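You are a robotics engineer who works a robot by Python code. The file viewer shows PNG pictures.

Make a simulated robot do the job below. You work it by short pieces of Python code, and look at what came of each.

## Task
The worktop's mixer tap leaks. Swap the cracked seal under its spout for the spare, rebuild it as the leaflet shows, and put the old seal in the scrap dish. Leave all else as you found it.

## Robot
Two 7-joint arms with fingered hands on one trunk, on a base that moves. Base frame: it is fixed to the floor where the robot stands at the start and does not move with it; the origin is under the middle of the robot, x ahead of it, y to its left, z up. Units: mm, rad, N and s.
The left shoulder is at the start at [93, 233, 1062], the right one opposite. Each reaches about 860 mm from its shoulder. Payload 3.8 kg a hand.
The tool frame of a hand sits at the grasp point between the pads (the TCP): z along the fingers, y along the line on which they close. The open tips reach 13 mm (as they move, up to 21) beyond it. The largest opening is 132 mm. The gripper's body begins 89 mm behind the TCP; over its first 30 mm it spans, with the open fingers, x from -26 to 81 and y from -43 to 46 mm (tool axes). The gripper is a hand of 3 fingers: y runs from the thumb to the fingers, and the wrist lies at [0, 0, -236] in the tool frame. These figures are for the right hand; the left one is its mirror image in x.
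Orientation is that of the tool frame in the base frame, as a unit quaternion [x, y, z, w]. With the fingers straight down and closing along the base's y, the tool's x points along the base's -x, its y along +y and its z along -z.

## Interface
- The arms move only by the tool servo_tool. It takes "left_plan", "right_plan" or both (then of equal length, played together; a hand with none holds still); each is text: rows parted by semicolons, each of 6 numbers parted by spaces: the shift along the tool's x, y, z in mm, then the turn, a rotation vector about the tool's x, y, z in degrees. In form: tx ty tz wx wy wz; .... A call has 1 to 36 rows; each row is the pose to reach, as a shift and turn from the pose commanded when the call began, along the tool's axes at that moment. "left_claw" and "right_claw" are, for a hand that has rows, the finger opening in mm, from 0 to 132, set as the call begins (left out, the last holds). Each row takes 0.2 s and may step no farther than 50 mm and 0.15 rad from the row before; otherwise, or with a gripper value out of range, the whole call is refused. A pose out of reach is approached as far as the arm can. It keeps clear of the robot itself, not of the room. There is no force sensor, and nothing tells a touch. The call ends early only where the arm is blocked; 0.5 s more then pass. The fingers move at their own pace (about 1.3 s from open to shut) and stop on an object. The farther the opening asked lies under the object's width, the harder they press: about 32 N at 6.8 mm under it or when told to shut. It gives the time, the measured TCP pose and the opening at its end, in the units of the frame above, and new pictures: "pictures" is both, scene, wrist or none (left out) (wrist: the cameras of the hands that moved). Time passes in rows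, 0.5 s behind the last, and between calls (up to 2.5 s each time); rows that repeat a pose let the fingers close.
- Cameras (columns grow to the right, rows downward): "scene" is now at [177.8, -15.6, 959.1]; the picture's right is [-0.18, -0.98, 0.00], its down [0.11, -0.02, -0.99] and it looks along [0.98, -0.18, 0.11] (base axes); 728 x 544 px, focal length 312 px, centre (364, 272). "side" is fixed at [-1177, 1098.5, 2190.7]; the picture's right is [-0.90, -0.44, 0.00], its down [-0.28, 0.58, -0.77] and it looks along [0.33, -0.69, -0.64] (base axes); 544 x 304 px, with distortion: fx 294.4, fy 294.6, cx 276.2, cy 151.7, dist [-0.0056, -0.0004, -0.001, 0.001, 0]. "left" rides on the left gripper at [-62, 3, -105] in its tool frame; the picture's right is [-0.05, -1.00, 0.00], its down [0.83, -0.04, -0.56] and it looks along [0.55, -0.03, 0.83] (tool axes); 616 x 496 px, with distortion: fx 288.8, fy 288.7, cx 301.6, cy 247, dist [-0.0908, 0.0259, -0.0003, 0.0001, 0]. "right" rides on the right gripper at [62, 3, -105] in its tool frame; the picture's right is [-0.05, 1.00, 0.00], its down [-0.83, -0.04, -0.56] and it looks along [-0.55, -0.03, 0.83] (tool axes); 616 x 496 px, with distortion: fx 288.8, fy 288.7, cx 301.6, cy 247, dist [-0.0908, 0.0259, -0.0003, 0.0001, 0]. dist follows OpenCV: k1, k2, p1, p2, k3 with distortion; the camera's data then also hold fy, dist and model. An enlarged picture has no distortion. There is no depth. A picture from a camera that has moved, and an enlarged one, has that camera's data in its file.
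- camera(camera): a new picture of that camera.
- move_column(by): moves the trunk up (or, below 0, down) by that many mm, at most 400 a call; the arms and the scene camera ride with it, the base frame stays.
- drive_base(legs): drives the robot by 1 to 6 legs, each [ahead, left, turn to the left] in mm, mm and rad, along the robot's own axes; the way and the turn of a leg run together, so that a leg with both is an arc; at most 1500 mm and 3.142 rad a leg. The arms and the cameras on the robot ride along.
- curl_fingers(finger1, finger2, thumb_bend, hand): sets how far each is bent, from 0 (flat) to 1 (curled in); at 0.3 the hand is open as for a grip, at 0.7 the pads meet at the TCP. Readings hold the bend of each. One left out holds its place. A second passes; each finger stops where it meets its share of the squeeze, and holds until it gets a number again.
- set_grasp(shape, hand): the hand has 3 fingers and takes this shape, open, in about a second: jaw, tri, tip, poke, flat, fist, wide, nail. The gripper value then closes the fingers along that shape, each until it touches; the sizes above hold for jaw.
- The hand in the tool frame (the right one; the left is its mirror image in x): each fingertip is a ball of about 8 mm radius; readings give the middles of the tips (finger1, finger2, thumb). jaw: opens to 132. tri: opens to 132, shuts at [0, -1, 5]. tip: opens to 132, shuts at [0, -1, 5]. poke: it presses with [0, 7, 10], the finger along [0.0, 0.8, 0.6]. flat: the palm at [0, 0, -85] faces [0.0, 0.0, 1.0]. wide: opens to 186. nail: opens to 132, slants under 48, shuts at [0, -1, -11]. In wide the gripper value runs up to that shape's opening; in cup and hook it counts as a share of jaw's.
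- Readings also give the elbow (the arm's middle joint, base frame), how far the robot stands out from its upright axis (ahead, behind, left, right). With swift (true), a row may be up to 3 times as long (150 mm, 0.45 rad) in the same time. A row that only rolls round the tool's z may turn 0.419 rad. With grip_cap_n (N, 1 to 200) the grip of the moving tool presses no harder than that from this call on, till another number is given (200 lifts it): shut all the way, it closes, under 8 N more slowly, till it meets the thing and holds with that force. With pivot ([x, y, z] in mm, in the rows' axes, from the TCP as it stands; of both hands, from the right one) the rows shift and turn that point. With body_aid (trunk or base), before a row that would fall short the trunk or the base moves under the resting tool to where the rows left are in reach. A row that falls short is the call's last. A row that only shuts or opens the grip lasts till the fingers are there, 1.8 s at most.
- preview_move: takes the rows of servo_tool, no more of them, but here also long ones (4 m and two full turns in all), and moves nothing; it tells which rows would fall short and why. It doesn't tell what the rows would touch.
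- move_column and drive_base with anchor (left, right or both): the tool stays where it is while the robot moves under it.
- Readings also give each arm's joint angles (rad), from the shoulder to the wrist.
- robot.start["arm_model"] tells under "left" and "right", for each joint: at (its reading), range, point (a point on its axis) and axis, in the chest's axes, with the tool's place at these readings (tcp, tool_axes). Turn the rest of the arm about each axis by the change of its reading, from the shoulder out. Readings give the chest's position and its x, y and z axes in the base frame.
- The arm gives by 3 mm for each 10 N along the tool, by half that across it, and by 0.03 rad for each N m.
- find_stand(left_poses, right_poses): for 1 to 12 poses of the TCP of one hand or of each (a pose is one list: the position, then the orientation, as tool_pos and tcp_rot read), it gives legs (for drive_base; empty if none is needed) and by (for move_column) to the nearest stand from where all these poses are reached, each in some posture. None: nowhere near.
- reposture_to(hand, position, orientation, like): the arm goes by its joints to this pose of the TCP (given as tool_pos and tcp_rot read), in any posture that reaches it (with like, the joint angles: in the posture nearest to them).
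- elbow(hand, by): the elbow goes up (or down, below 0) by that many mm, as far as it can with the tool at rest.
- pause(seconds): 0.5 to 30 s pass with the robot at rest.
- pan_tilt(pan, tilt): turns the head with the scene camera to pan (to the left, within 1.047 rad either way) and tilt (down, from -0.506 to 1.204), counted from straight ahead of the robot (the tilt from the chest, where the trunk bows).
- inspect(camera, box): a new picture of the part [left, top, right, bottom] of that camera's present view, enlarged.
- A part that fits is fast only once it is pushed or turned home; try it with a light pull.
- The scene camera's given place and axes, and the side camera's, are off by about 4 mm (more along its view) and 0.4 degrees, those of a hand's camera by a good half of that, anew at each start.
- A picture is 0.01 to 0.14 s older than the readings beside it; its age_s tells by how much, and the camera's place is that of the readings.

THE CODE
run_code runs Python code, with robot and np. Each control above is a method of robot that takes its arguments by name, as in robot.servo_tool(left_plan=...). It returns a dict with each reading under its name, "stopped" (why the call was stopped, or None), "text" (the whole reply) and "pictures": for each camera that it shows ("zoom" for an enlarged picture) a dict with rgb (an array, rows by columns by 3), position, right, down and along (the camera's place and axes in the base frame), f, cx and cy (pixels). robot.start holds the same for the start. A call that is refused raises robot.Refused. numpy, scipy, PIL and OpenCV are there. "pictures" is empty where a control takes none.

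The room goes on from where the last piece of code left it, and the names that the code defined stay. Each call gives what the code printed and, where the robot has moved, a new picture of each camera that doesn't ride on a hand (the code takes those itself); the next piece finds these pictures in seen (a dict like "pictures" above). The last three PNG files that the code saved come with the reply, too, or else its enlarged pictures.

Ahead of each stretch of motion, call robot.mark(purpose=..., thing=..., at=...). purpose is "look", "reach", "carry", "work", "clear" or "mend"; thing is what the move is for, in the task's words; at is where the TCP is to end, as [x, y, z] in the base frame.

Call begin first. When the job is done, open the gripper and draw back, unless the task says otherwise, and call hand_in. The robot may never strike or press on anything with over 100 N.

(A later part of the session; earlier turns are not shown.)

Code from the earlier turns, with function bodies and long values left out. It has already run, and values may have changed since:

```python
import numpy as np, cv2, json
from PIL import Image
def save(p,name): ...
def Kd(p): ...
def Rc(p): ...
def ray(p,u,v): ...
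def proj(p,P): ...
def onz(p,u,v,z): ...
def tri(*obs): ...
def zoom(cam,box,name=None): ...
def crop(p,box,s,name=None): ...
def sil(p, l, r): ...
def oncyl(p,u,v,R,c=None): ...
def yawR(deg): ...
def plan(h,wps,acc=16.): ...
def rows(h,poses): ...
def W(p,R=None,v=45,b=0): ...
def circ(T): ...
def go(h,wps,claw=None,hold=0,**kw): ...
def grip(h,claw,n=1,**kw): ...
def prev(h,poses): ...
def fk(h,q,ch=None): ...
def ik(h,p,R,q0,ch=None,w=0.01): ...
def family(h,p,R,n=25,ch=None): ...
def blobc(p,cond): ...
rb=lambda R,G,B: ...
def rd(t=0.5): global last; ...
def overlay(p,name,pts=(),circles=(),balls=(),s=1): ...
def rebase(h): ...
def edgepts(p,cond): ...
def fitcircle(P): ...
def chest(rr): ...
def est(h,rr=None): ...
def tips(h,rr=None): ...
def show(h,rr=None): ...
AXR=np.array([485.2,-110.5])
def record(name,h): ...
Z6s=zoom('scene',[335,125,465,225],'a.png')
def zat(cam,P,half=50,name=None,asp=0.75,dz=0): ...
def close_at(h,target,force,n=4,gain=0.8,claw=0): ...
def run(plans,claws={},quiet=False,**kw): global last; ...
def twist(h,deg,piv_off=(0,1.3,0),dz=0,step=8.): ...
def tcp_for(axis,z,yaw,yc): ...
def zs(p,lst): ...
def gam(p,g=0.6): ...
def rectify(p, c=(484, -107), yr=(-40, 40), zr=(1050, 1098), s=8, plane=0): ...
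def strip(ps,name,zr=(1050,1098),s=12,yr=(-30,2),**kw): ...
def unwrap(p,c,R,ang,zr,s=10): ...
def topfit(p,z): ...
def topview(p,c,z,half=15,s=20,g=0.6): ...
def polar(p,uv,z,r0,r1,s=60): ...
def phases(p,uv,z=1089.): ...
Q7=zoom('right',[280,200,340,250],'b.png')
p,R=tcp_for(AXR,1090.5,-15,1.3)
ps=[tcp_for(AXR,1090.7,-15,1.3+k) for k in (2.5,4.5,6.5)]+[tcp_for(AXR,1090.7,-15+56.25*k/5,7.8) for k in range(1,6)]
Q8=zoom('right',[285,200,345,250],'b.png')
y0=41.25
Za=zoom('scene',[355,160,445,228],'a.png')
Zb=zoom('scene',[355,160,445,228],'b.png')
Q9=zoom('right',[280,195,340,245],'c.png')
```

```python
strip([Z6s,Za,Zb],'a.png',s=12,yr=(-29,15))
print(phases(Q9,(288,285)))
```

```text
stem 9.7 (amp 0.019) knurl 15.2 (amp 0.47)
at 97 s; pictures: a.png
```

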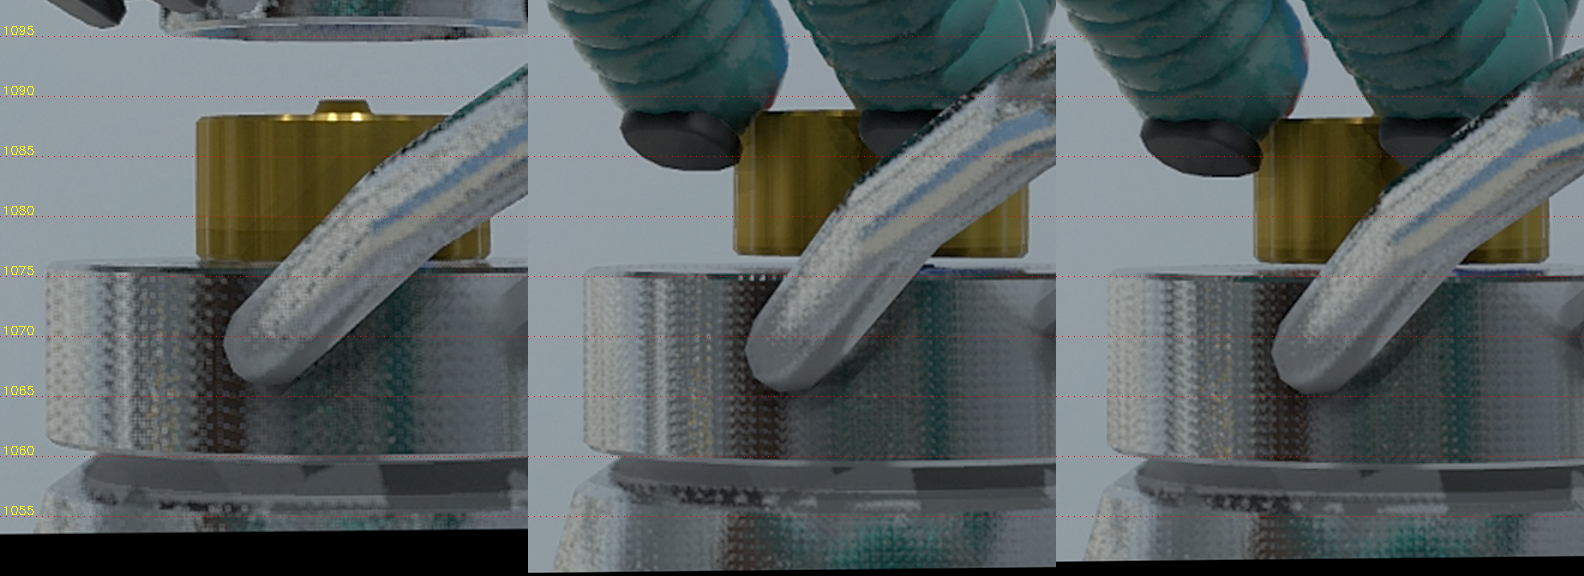

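```python
run({'right':[tcp_for(AXR,1084.5,y0+56.25*k/6,1.6) for k in range(1,7)]})
Zc=zoom('scene',[355,160,445,228],'a.png')
Q10=zoom('right',[280,195,340,245])
Image.fromarray(np.hstack([gam(Q9,0.45),gam(Q10,0.45)])).save('b.png')
```

```text
Traceback (most recent call last):
  File "code69", line 2, in <module>
    run({'right':[tcp_for(AXR,1084.5,y0+56.25*k/6,1.6) for k in range(1,7)]})
    ~~~^^^^^^^^^^^^^^^^^^^^^^^^^^^^^^^^^^^^^^^^^^^^^^^^^^^^^^^^^^^^^^^^^^^^^^
  File "code28", line 13, in run
    rr=robot.servo_tool(**args,**kw);last=rr
Refused: row 1 steps farther than a row can; nothing moved
at 97 s; pictures: scene, side
```

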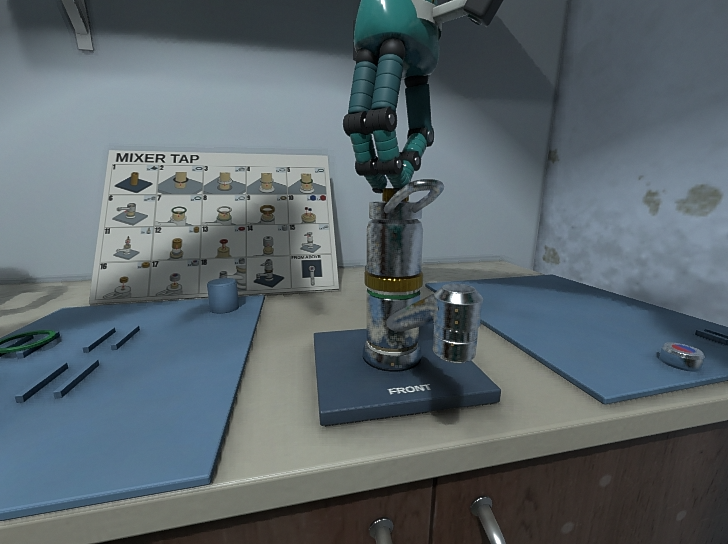

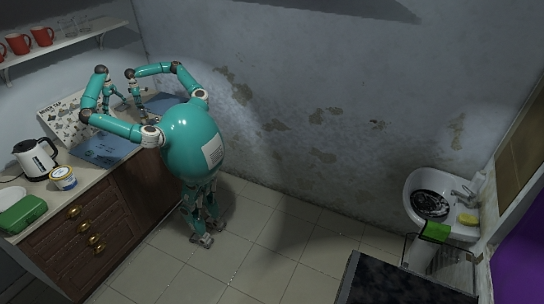

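```python
run({'right':[tcp_for(AXR,1084.5,y0+56.25*k/7,1.6) for k in range(1,8)]})
Zc=zoom('scene',[355,160,445,228],'a.png')
Q10=zoom('right',[280,195,340,245])
Image.fromarray(np.hstack([gam(Q9,0.45),gam(Q10,0.45)])).save('b.png')
```

```text
right t 99.2 stop None cmd [ 486.79 -110.29 1084.5 ] FK [ 486.23 -111.61 1097.06] FK-cmd [-0.55 -1.32 12.56] read-FK [0.47 0.11 0.34] rot err [ 0.31 -0.41 -0.31] open 15.2
   tips [[11.9, 10.5, 3.1], [-11.3, 12.1, 4.4], [-0.1, -10.2, 1.0]] centre [ 482.55 -111.84 1094.2 ] R 5.9 q [1.916, 0.894, -1.353, 1.52, -1.262, 1.642, 0.922] chest [-13.5, -0.7, 1179.2]
at 99 s; pictures: scene, side, a.png, b.png
```

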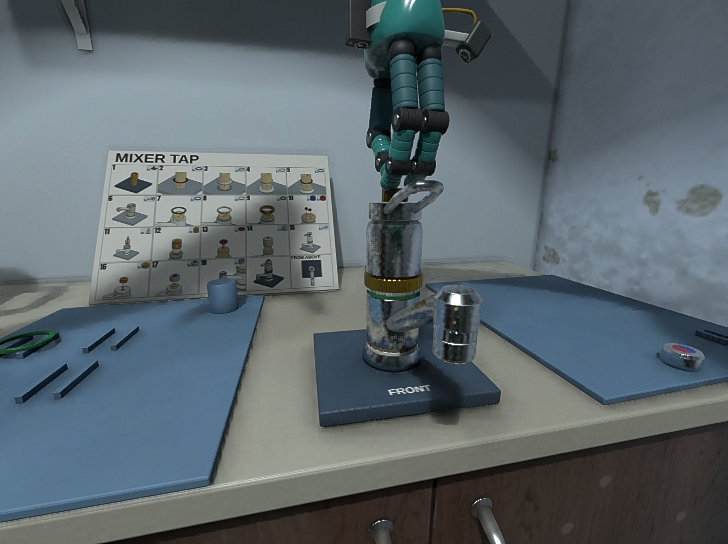

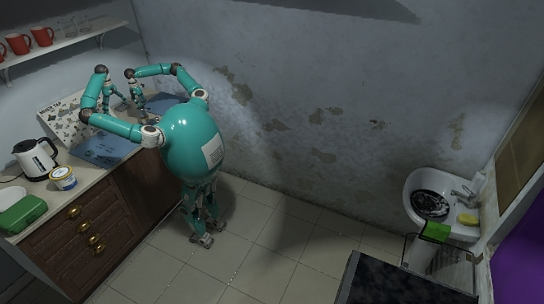

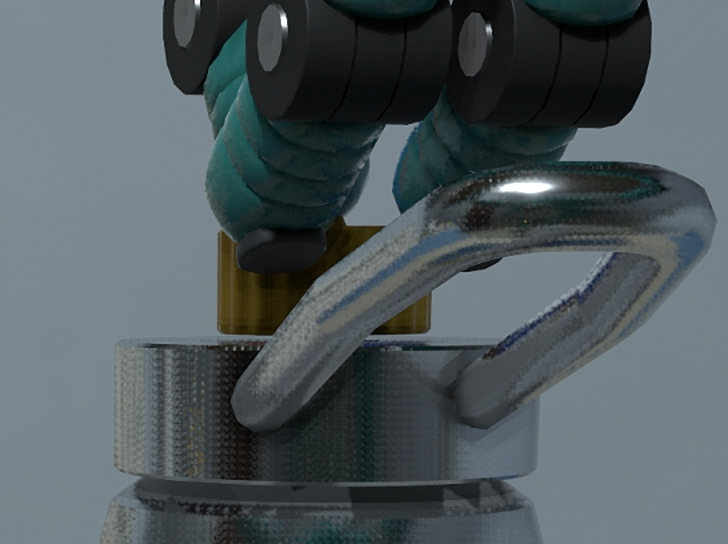

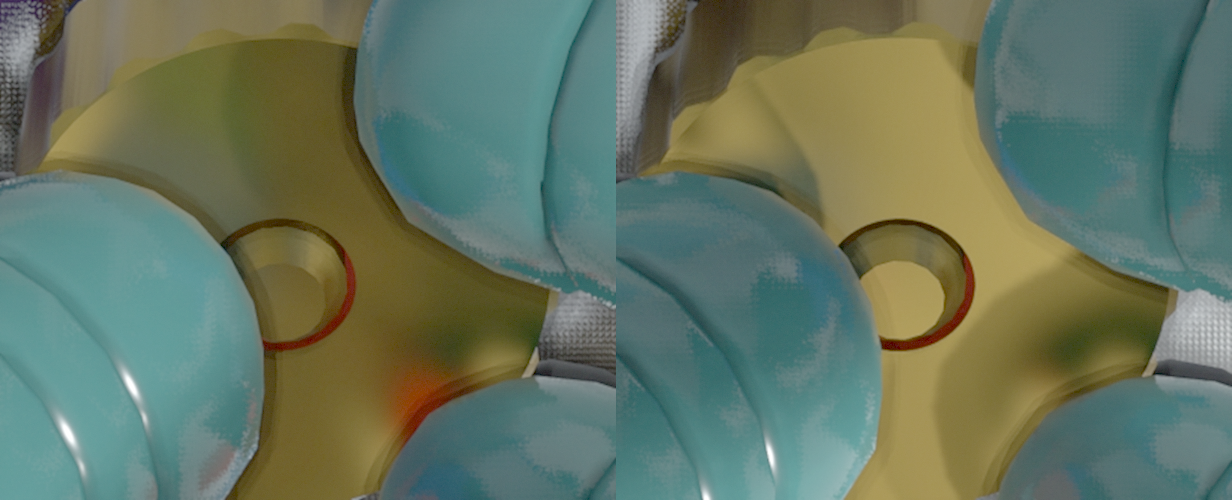

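```python
print(phases(Q10,(291,284)),'if both turned: stem',(9.7+56.25)%22.5,'knurl',(15.2+56.25)%18)
Image.fromarray(np.hstack([np.array(crop({'rgb':gam(p,0.45)},(200,200,380,370),3.5)) for p in (Q9,Q10)])).save('a.png')
strip([Zb,Zc],'b.png',s=14,yr=(-29,15))
```

```text
stem 12.2 (amp 0.009) knurl 8.6 (amp 0.27) if both turned: stem 20.950000000000003 knurl 17.450000000000003
at 99 s; pictures: a.png, b.png
```

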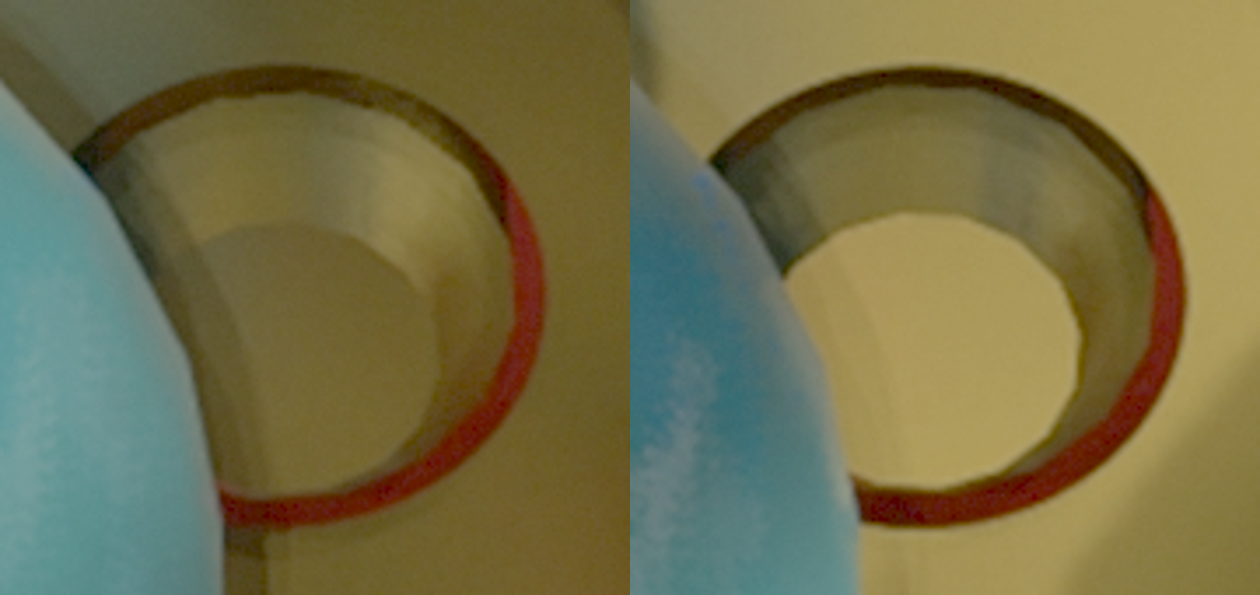

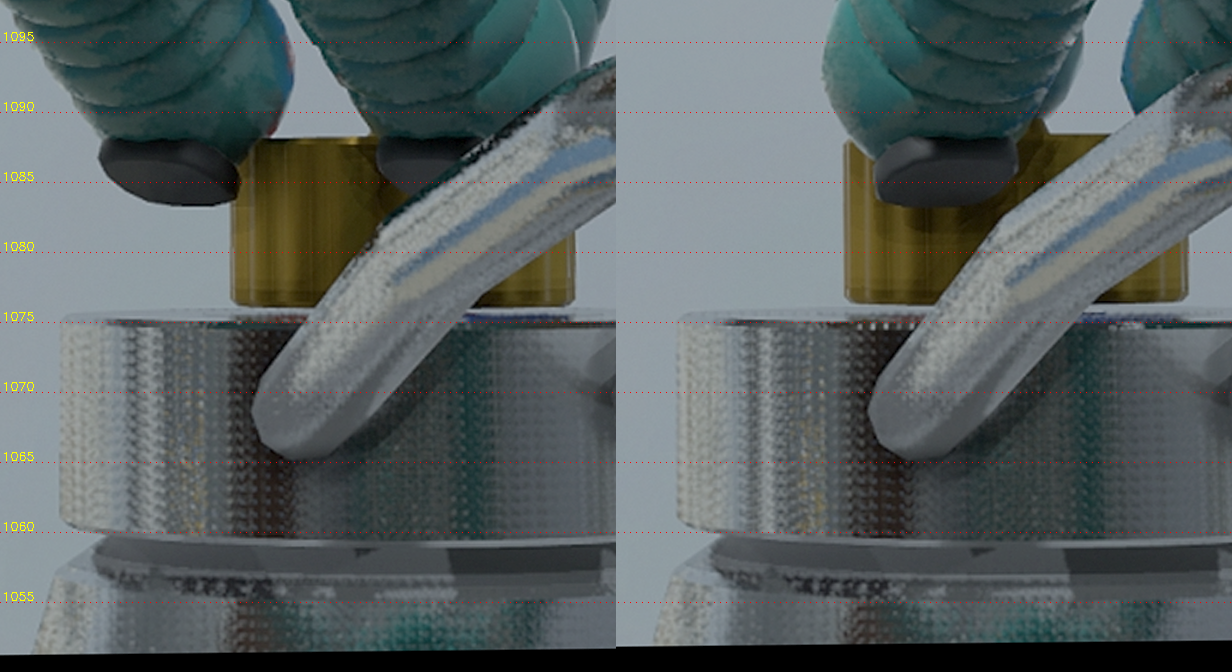

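```python
y1=y0+56.25
ps=[tcp_for(AXR,1087.5,y1,1.6)]+[tcp_for(AXR,1087.5+k/12,y1+200*k/12,1.6) for k in range(1,13)]
run({'right':ps})
Zd=zoom('scene',[355,160,445,228],'a.png')
Q11=zoom('right',[280,195,340,245])
Image.fromarray(np.hstack([gam(Q10,0.45),gam(Q11,0.45)])).save('b.png')
strip([Zb,Zd],'c.png',s=14,yr=(-29,15))
```

```text
right t 102.1 stop None cmd [ 483.78 -111.24 1088.5 ] FK [ 485.58 -110.7  1097.55] FK-cmd [1.8  0.54 9.05] read-FK [-1.08 -0.5   0.05] rot err [ 0.13 -0.61 -0.15] open 14.7
   tips [[12.2, 11.7, 3.8], [-11.3, 12.1, 4.4], [-0.1, -10.2, 1.0]] centre [ 488.99 -108.59 1094.53] R 6.2 q [1.759, 0.846, -1.096, 1.529, -1.408, 1.801, -2.524] chest [-12.1, 0.1, 1179.0]
at 102 s; pictures: scene, side, a.png, b.png, c.png
```

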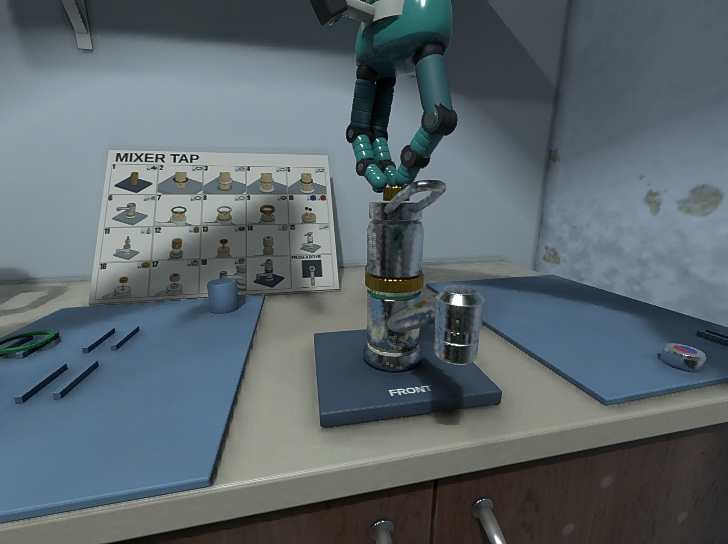

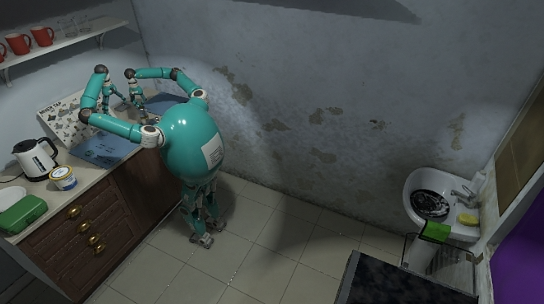

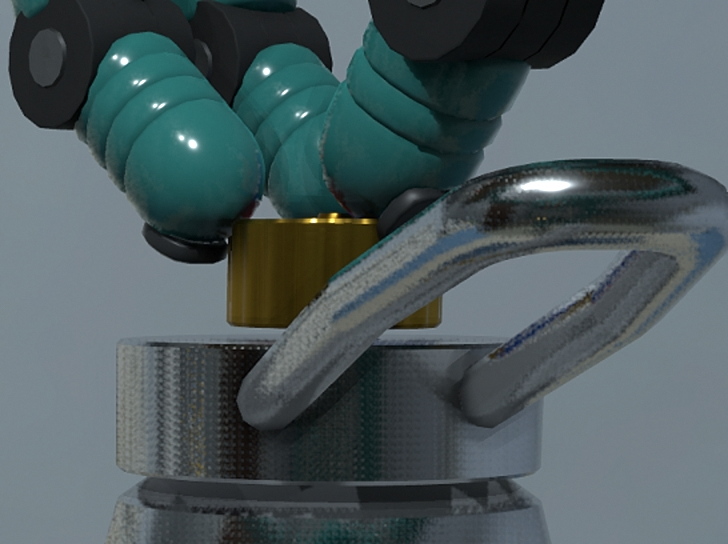

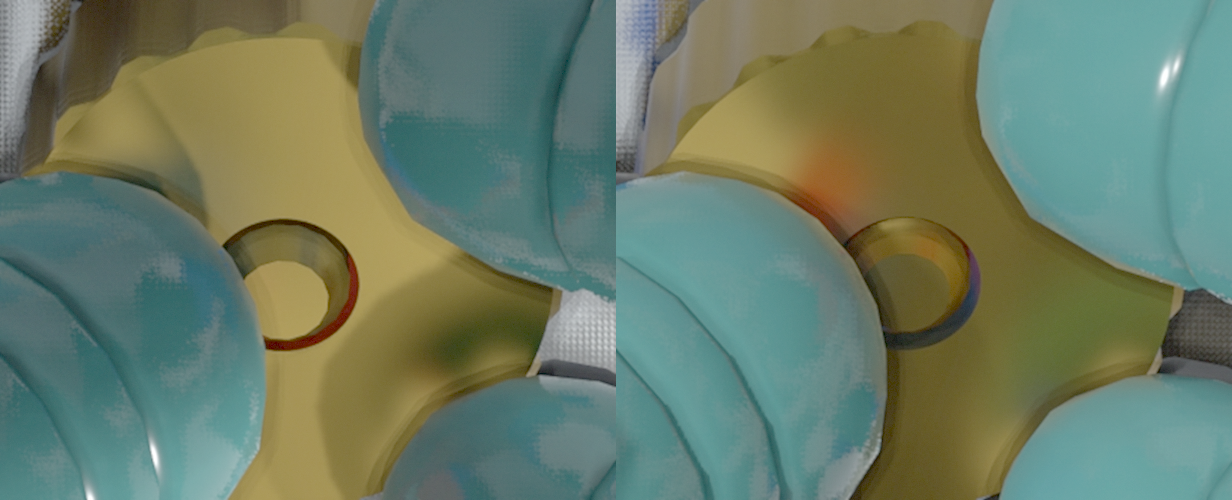

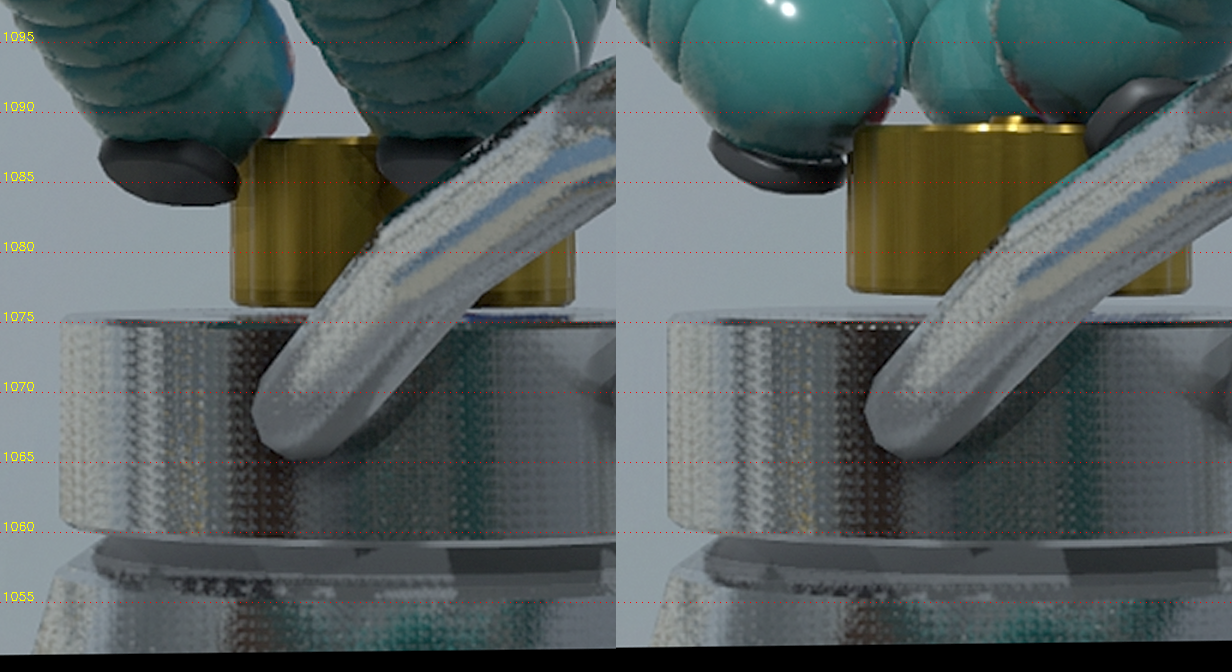

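```python
robot.mark(purpose='reach',thing='brass nut on the lever',at=[485,-112,1092])
y2=y1+200
run({'right':[tcp_for(AXR,z,y2,1.6) for z in (1093,1098,1101)]},quiet=True)
ps=[tcp_for(AXR,1101,y2,1.6)]+[tcp_for(AXR,1101,y2+(-15-y2)*k/14,1.6) for k in range(1,15)]
run({'right':ps},{'right':30},quiet=True)
p,R=tcp_for(AXR,1091.6,-15,1.5)
go('right',[W(p,R,v=4)])
Q12=zoom('right',[280,200,340,250],'b.png')
Za=zoom('scene',[355,160,445,228],'a.png')
strip([Z6s,Zd,Za],'c.png',s=12,yr=(-29,15))
```

```text
right t 108.2 stop None cmd [ 484.81 -111.95 1091.6 ] FK [ 485.18 -113.12 1092.04] FK-cmd [ 0.36 -1.17  0.44] read-FK [-0.68  0.72 -0.24] rot err [-0.04 -0.11  0.02] open 29.3
   tips [[12.3, 23.6, 5.6], [-12.6, 22.9, 6.1], [1.1, -24.1, 4.4]] centre [ 485.05 -111.83 1086.67] R 17.3 q [2.159, 0.909, -1.731, 1.541, -1.051, 1.431, 2.798] chest [-10.4, -0.4, 1177.8]
at 108 s; pictures: scene, side, b.png, a.png, c.png
```

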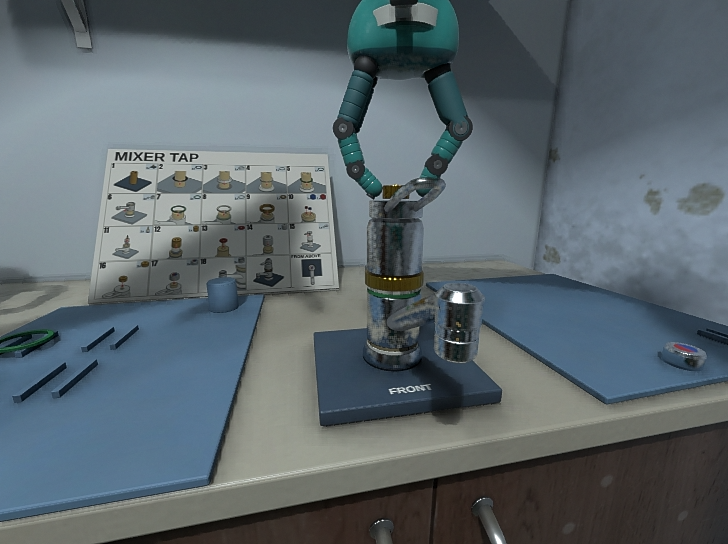

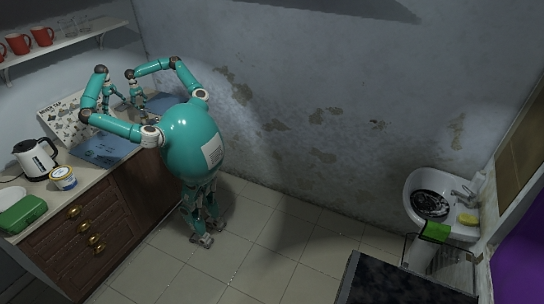

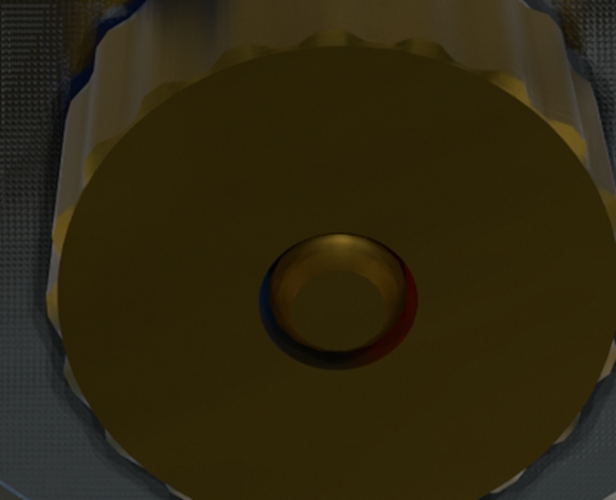

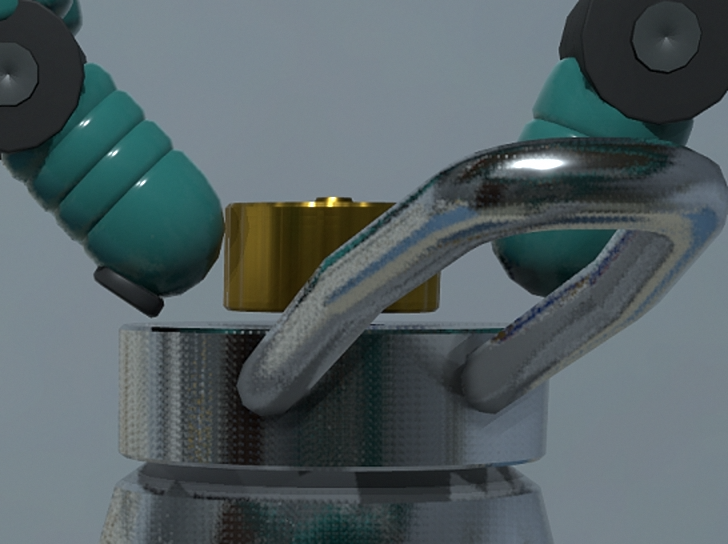

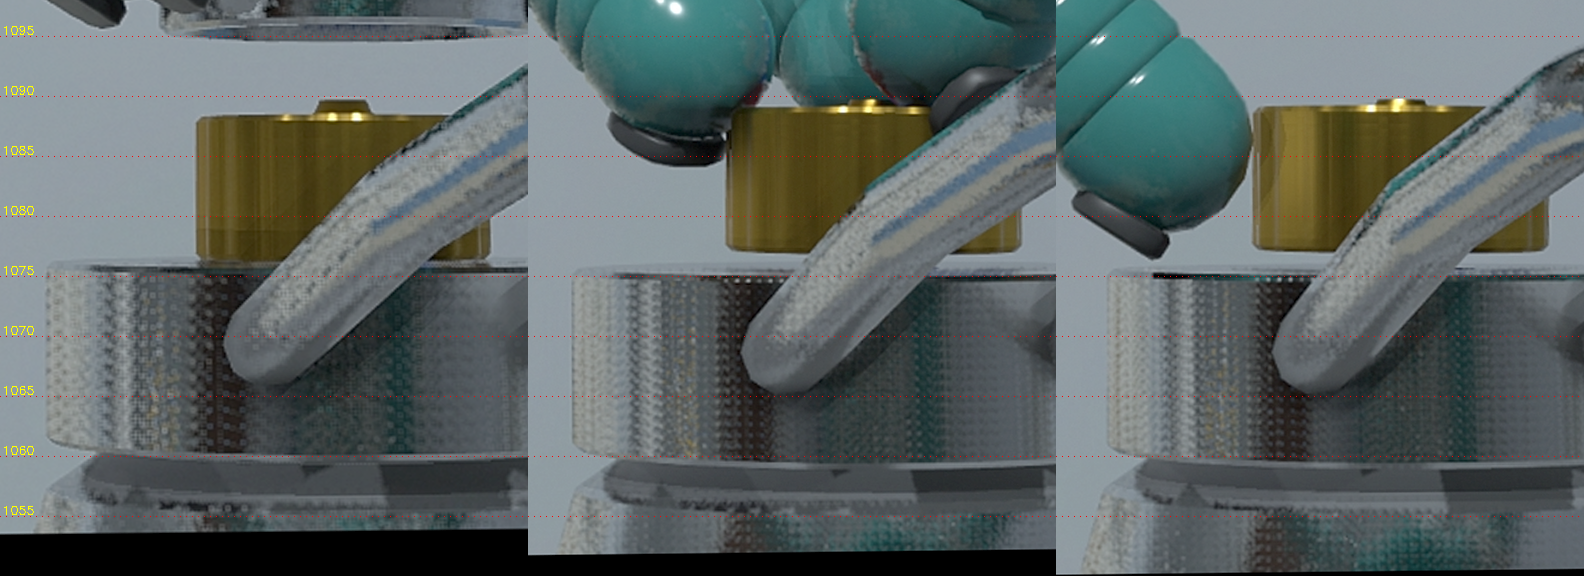

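```python
print(phases(Q12,(338,301),1089.7))
p,R=tcp_for(AXR,1091.4,-15,1.2)
run({'right':[(p,R)]*3},{'right':0},grip_cap_n=15)
robot.mark(purpose='work',thing='brass nut on the lever',at=[485,-110,1092])
run({'right':[tcp_for(AXR,1091.4+0.5*k/8,-15+146.25*k/8,1.2) for k in range(1,9)]})
Za=zoom('scene',[355,160,445,228],'a.png')
Q13=zoom('right',[280,200,340,250],'b.png')
```

```text
stem 18.4 (amp 0.016) knurl 2.3 (amp 0.83)
right t 109.4 stop None cmd [ 484.89 -111.66 1091.4 ] FK [ 485.2  -111.59 1090.22] FK-cmd [ 0.31  0.07 -1.18] read-FK [-1.   -0.01 -0.52] rot err [-0.05 -0.06 -0.03] open 16.7
   tips [[12.0, 16.3, 5.3], [-12.0, 16.0, 4.5], [-0.4, -17.0, 3.8]] centre [ 485.48 -109.87 1085.69] R 10.8 q [2.157, 0.906, -1.731, 1.541, -1.052, 1.429, 2.801] chest [-10.3, 0.1, 1177.5]
right t 111.5 stop None cmd [ 486.1  -109.71 1091.9 ] FK [ 487.13 -109.95 1090.48] FK-cmd [ 1.02 -0.24 -1.42] read-FK [-1.93  0.95  0.92] rot err [ 0.05 -0.13 -0.18] open 16.2
   tips [[12.1, 15.0, 4.4], [-12.0, 16.0, 4.5], [0.2, -15.3, 3.6]] centre [ 484.96 -111.19 1086.3 ] R 9.8 q [1.963, 0.901, -1.431, 1.531, -1.223, 1.595, 0.325] chest [-10.3, 0.1, 1177.6]
at 112 s; pictures: scene, side, a.png, b.png
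```

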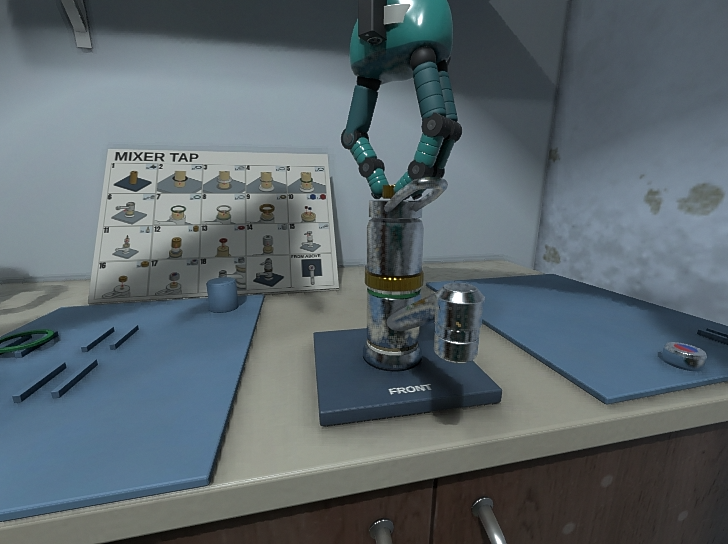

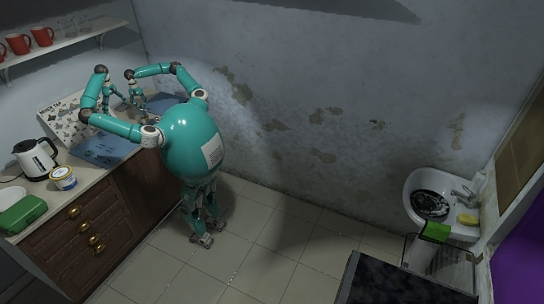

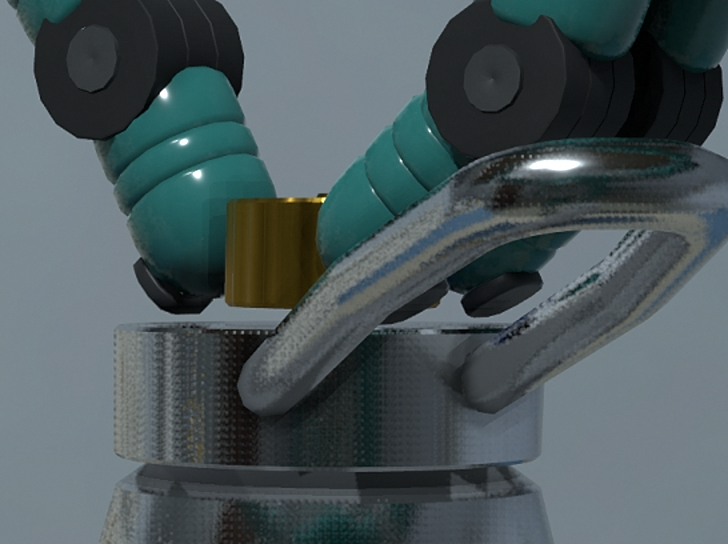

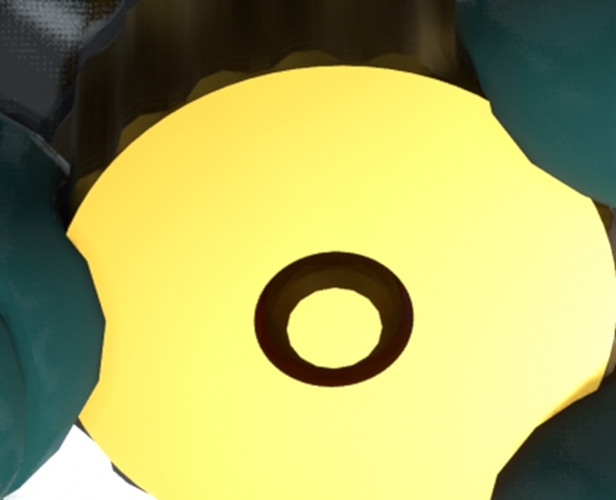

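```python
y3=-15+146.25
run({'right':[tcp_for(AXR,z,y3,1.2) for z in (1093.2,1094.5,1095.5)]})
Za=zoom('scene',[355,160,445,228],'a.png')
Q14=zoom('right',[280,200,340,250],'b.png')
```

```text
right t 112.5 stop None cmd [ 486.1  -109.71 1095.5 ] FK [ 486.63 -108.95 1092.85] FK-cmd [ 0.53  0.76 -2.65] read-FK [ 1.47 -1.45 -0.15] rot err [ 0.11  0.13 -0.24] open 16.1
   tips [[12.1, 15.0, 4.4], [-12.0, 16.0, 4.5], [0.2, -15.3, 3.6]] centre [ 484.44 -110.18 1088.68] R 9.8 q [1.965, 0.902, -1.429, 1.527, -1.218, 1.6, 0.323] chest [-10.4, 1.5, 1178.5]
at 112 s; pictures: scene, side, a.png, b.png
```

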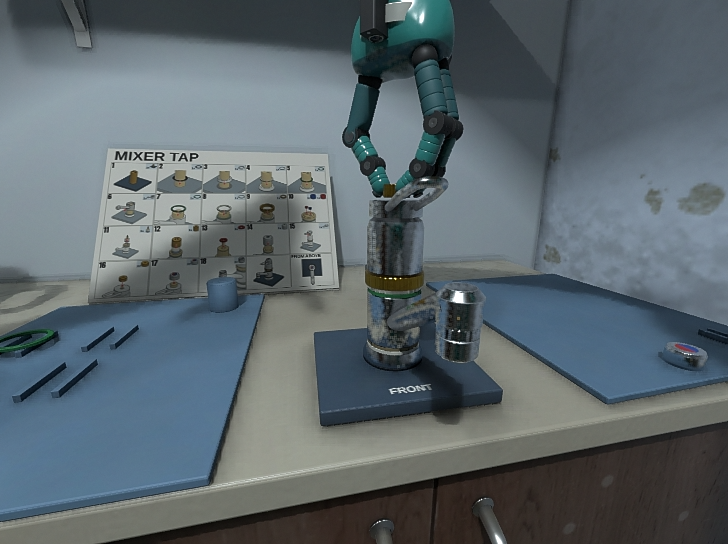

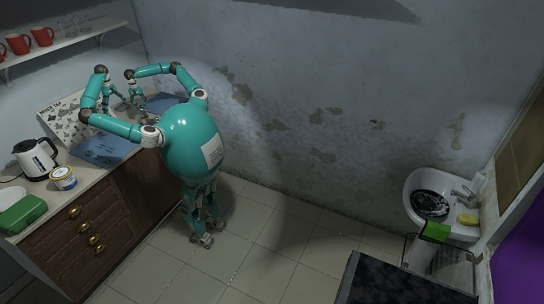

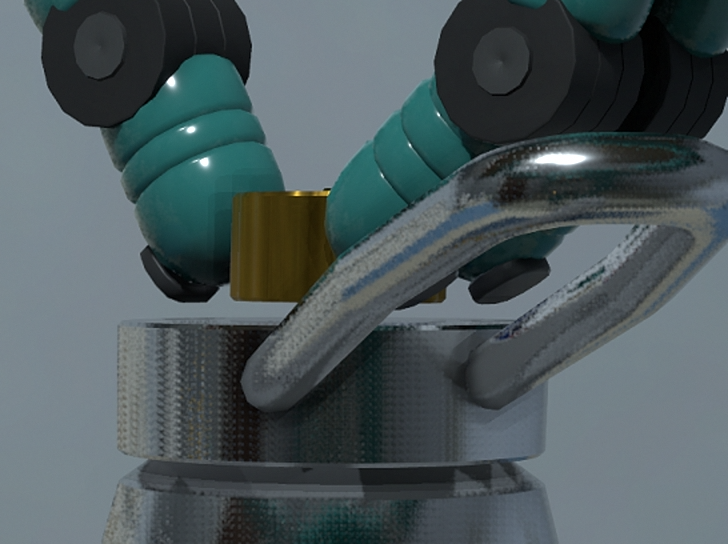

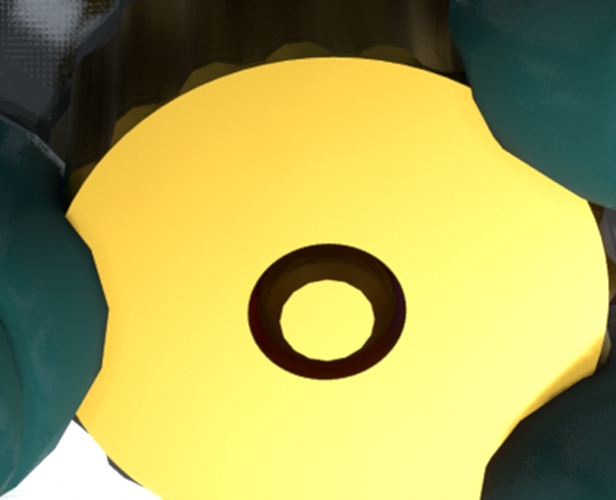

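```python
robot.mark(purpose='reach',thing='brass nut on the lever',at=[485,-112,1097])
run({'right':[tcp_for(AXR,z,y3,1.2) for z in (1092,1092,1092,1097,1103)]},{'right':27},quiet=True)
ps=[tcp_for(AXR,1103,y3+(-15-y3)*k/7,1.2) for k in range(1,8)]+[tcp_for(AXR,z,-15,1.2) for z in (1100,1097,1094,1091,1088,1085.5,1084)]
run({'right':ps},{'right':8},grip_cap_n=40)
Za=zoom('scene',[355,160,445,228],'a.png')
Q15=zoom('right',[280,195,340,245],'b.png')
```

```text
right t 117.0 stop None cmd [ 484.89 -111.66 1084.  ] FK [ 486.02 -112.07 1101.76] FK-cmd [ 1.13 -0.41 17.76] read-FK [-0.92  1.27  0.24] rot err [-0.13 -0.53 -0.41] open 8.8
   tips [[13.0, 12.7, 5.1], [-11.8, 11.4, 5.1], [-0.6, -9.8, 2.1]] centre [ 486.34 -107.38 1097.66] R 6.5 q [2.159, 0.894, -1.731, 1.51, -1.044, 1.443, 2.791] chest [-14.7, -0.9, 1179.4]
at 117 s; pictures: scene, side, a.png, b.png
```

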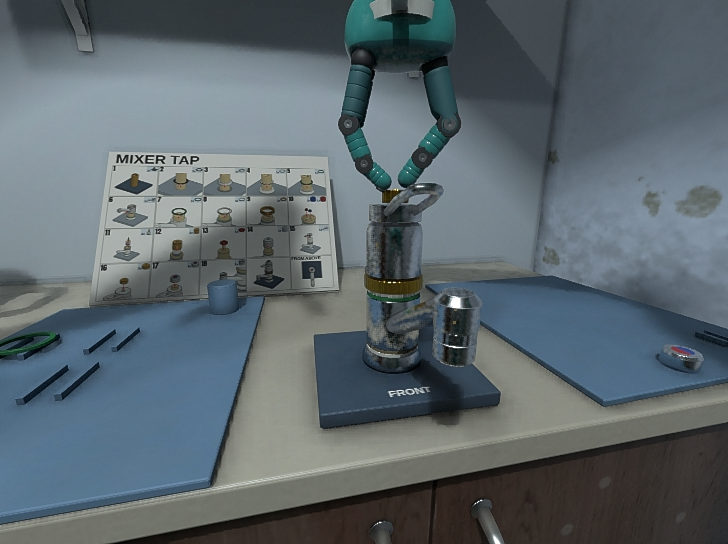

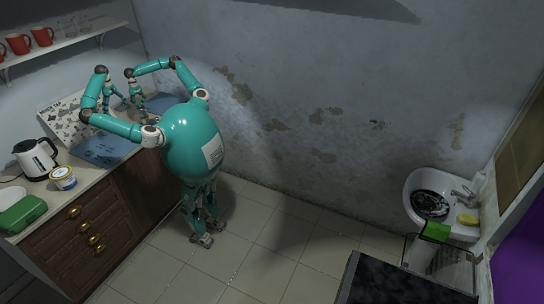

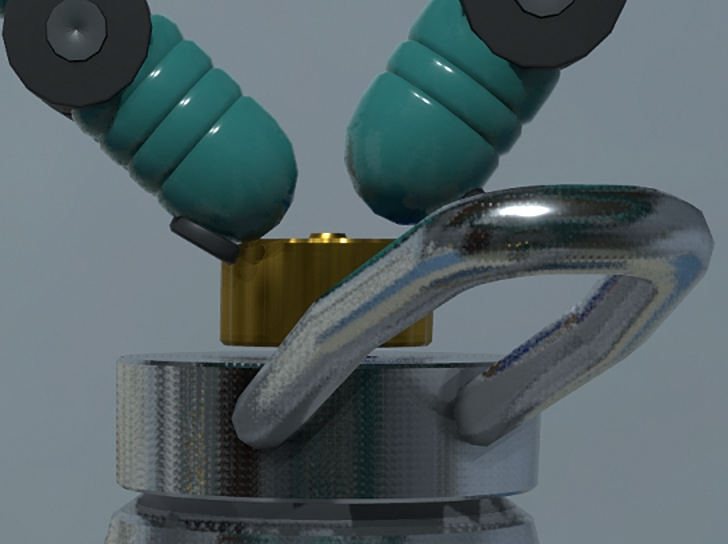

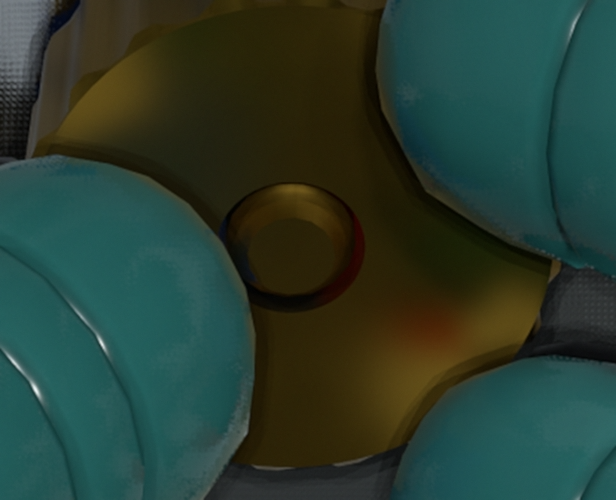

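```python
robot.mark(purpose='work',thing='brass nut on the lever',at=[485,-110,1101])
ps=[tcp_for(AXR,1087.5,-15,1.2)]+[tcp_for(AXR,1087.5,-15+98*k/7,1.2) for k in range(1,8)]
run({'right':ps})
Za=zoom('scene',[355,160,445,228],'a.png')
Q16=zoom('right',[280,195,340,245])
Image.fromarray(np.hstack([gam(Q15,0.45),gam(Q16,0.45)])).save('b.png')
```

```text
right t 119.0 stop None cmd [ 486.39 -110.65 1087.5 ] FK [ 485.83 -110.54 1102.79] FK-cmd [-0.56  0.11 15.29] read-FK [-1.73 -0.56  0.51] rot err [ 0.16 -1.18 -0.79] open 7.7
   tips [[13.0, 12.7, 5.1], [-11.8, 11.4, 5.1], [0.4, -12.5, 3.3]] centre [ 482.88 -111.2  1098.21] R 7.4 q [2.028, 0.911, -1.511, 1.527, -1.176, 1.553, 1.155] chest [-13.9, 0.5, 1178.8]
at 119 s; pictures: scene, side, a.png, b.png
```

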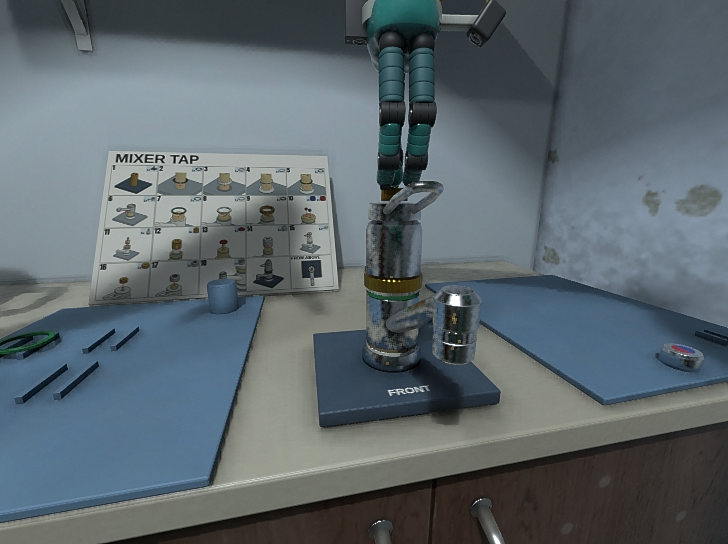

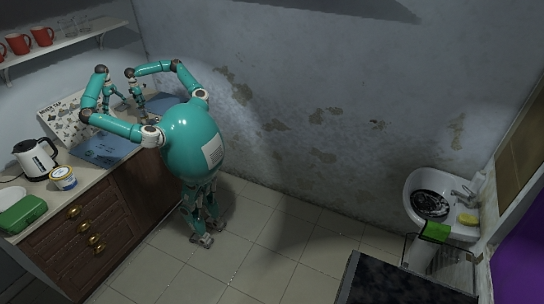

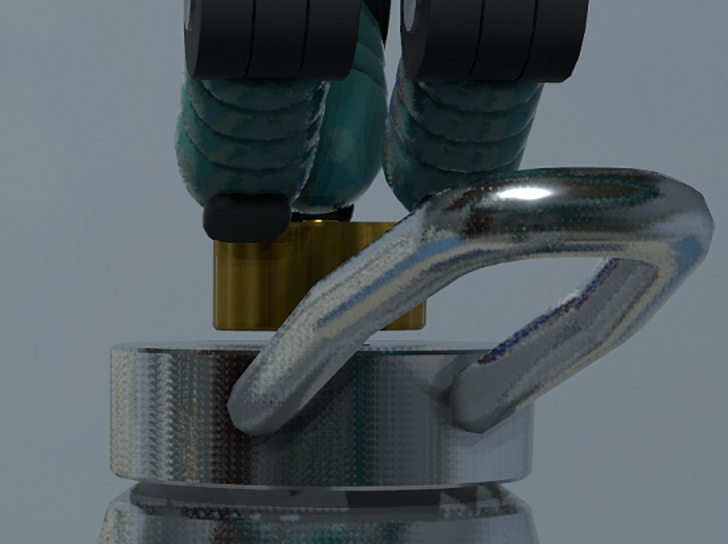

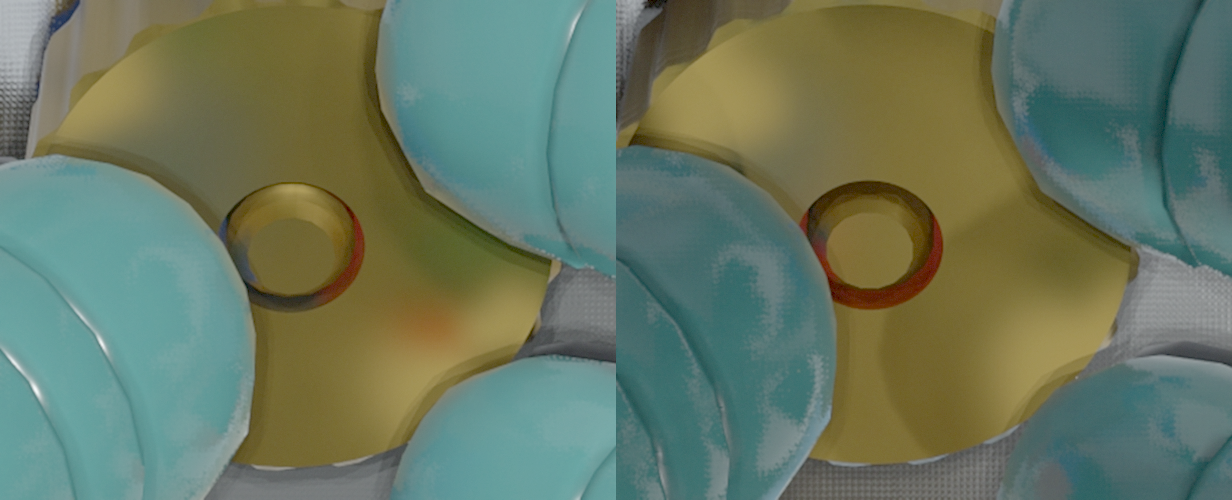

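```python
y4=83
ps=[tcp_for(AXR,1090.5,y4,0.7)]+[tcp_for(AXR,1090.5,y4+105*k/7,0.7) for k in range(1,8)]
run({'right':ps})
Za=zoom('scene',[355,160,445,228],'a.png')
Q17=zoom('right',[280,195,340,245])
Image.fromarray(np.hstack([gam(Q16,0.45),gam(Q17,0.45)])).save('b.png')
```

```text
right t 121.1 stop None cmd [ 485.1  -109.81 1090.5 ] FK [ 484.81 -110.51 1092.2 ] FK-cmd [-0.3 -0.7  1.7] read-FK [0.19 0.91 0.3 ] rot err [ 0.09 -0.18 -0.23] open 8.7
   tips [[12.0, 15.3, 6.9], [-11.6, 12.8, 5.9], [0.6, -21.6, 7.4]] centre [ 486.44 -108.48 1085.47] R 11.9 q [1.895, 0.89, -1.326, 1.534, -1.279, 1.656, -0.641] chest [-11.7, -0.9, 1178.3]
at 121 s; pictures: scene, side, a.png, b.png
```

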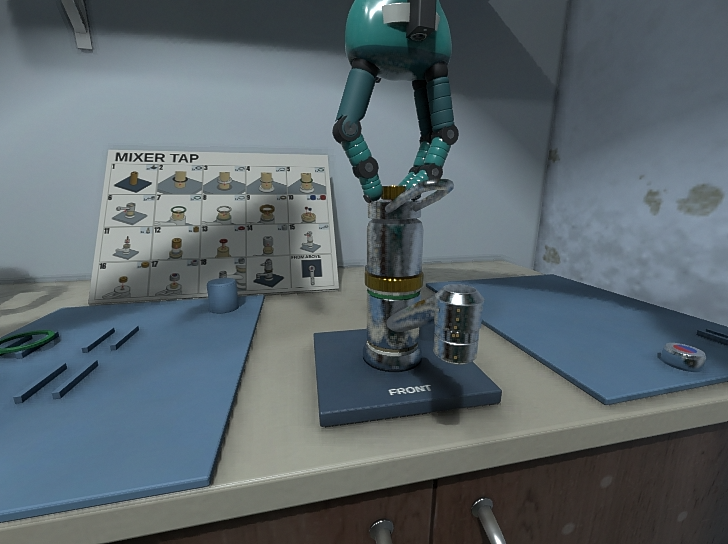

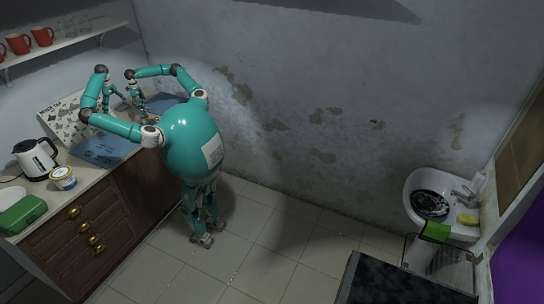

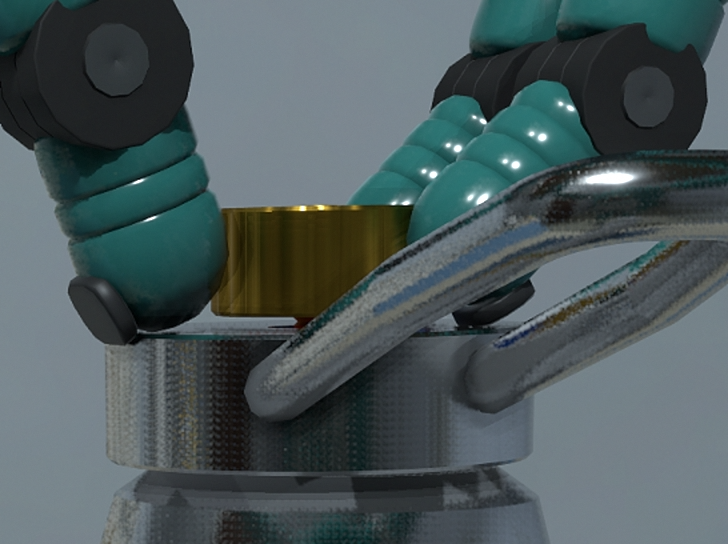

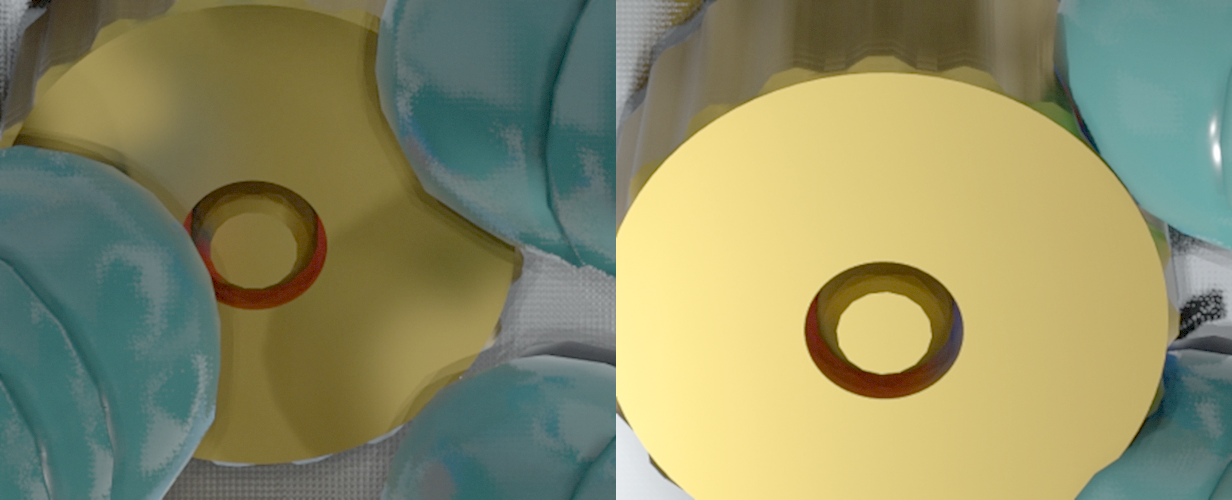

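```python
y5=188
run({'right':[tcp_for(AXR,z,y5,0.7) for z in (1092.5,1094.5,1096.5)]},{'right':0},grip_cap_n=15)
Za=zoom('scene',[355,160,445,228],'a.png')
Q18=zoom('right',[270,195,350,260],'b.png')
```

```text
right t 122.0 stop None cmd [ 485.1  -109.81 1096.5 ] FK [ 485.32 -110.36 1092.24] FK-cmd [ 0.22 -0.55 -4.26] read-FK [-1.12  0.46  0.56] rot err [ 0.06 -0.19 -0.01] open 9.2
   tips [[11.9, 16.1, 6.0], [-11.6, 12.8, 5.9], [0.0, -19.5, 6.4]] centre [ 487.5  -109.59 1086.14] R 11.2 q [1.897, 0.892, -1.325, 1.536, -1.278, 1.658, -0.644] chest [-10.6, -0.3, 1177.4]
at 122 s; pictures: scene, side, a.png, b.png
```

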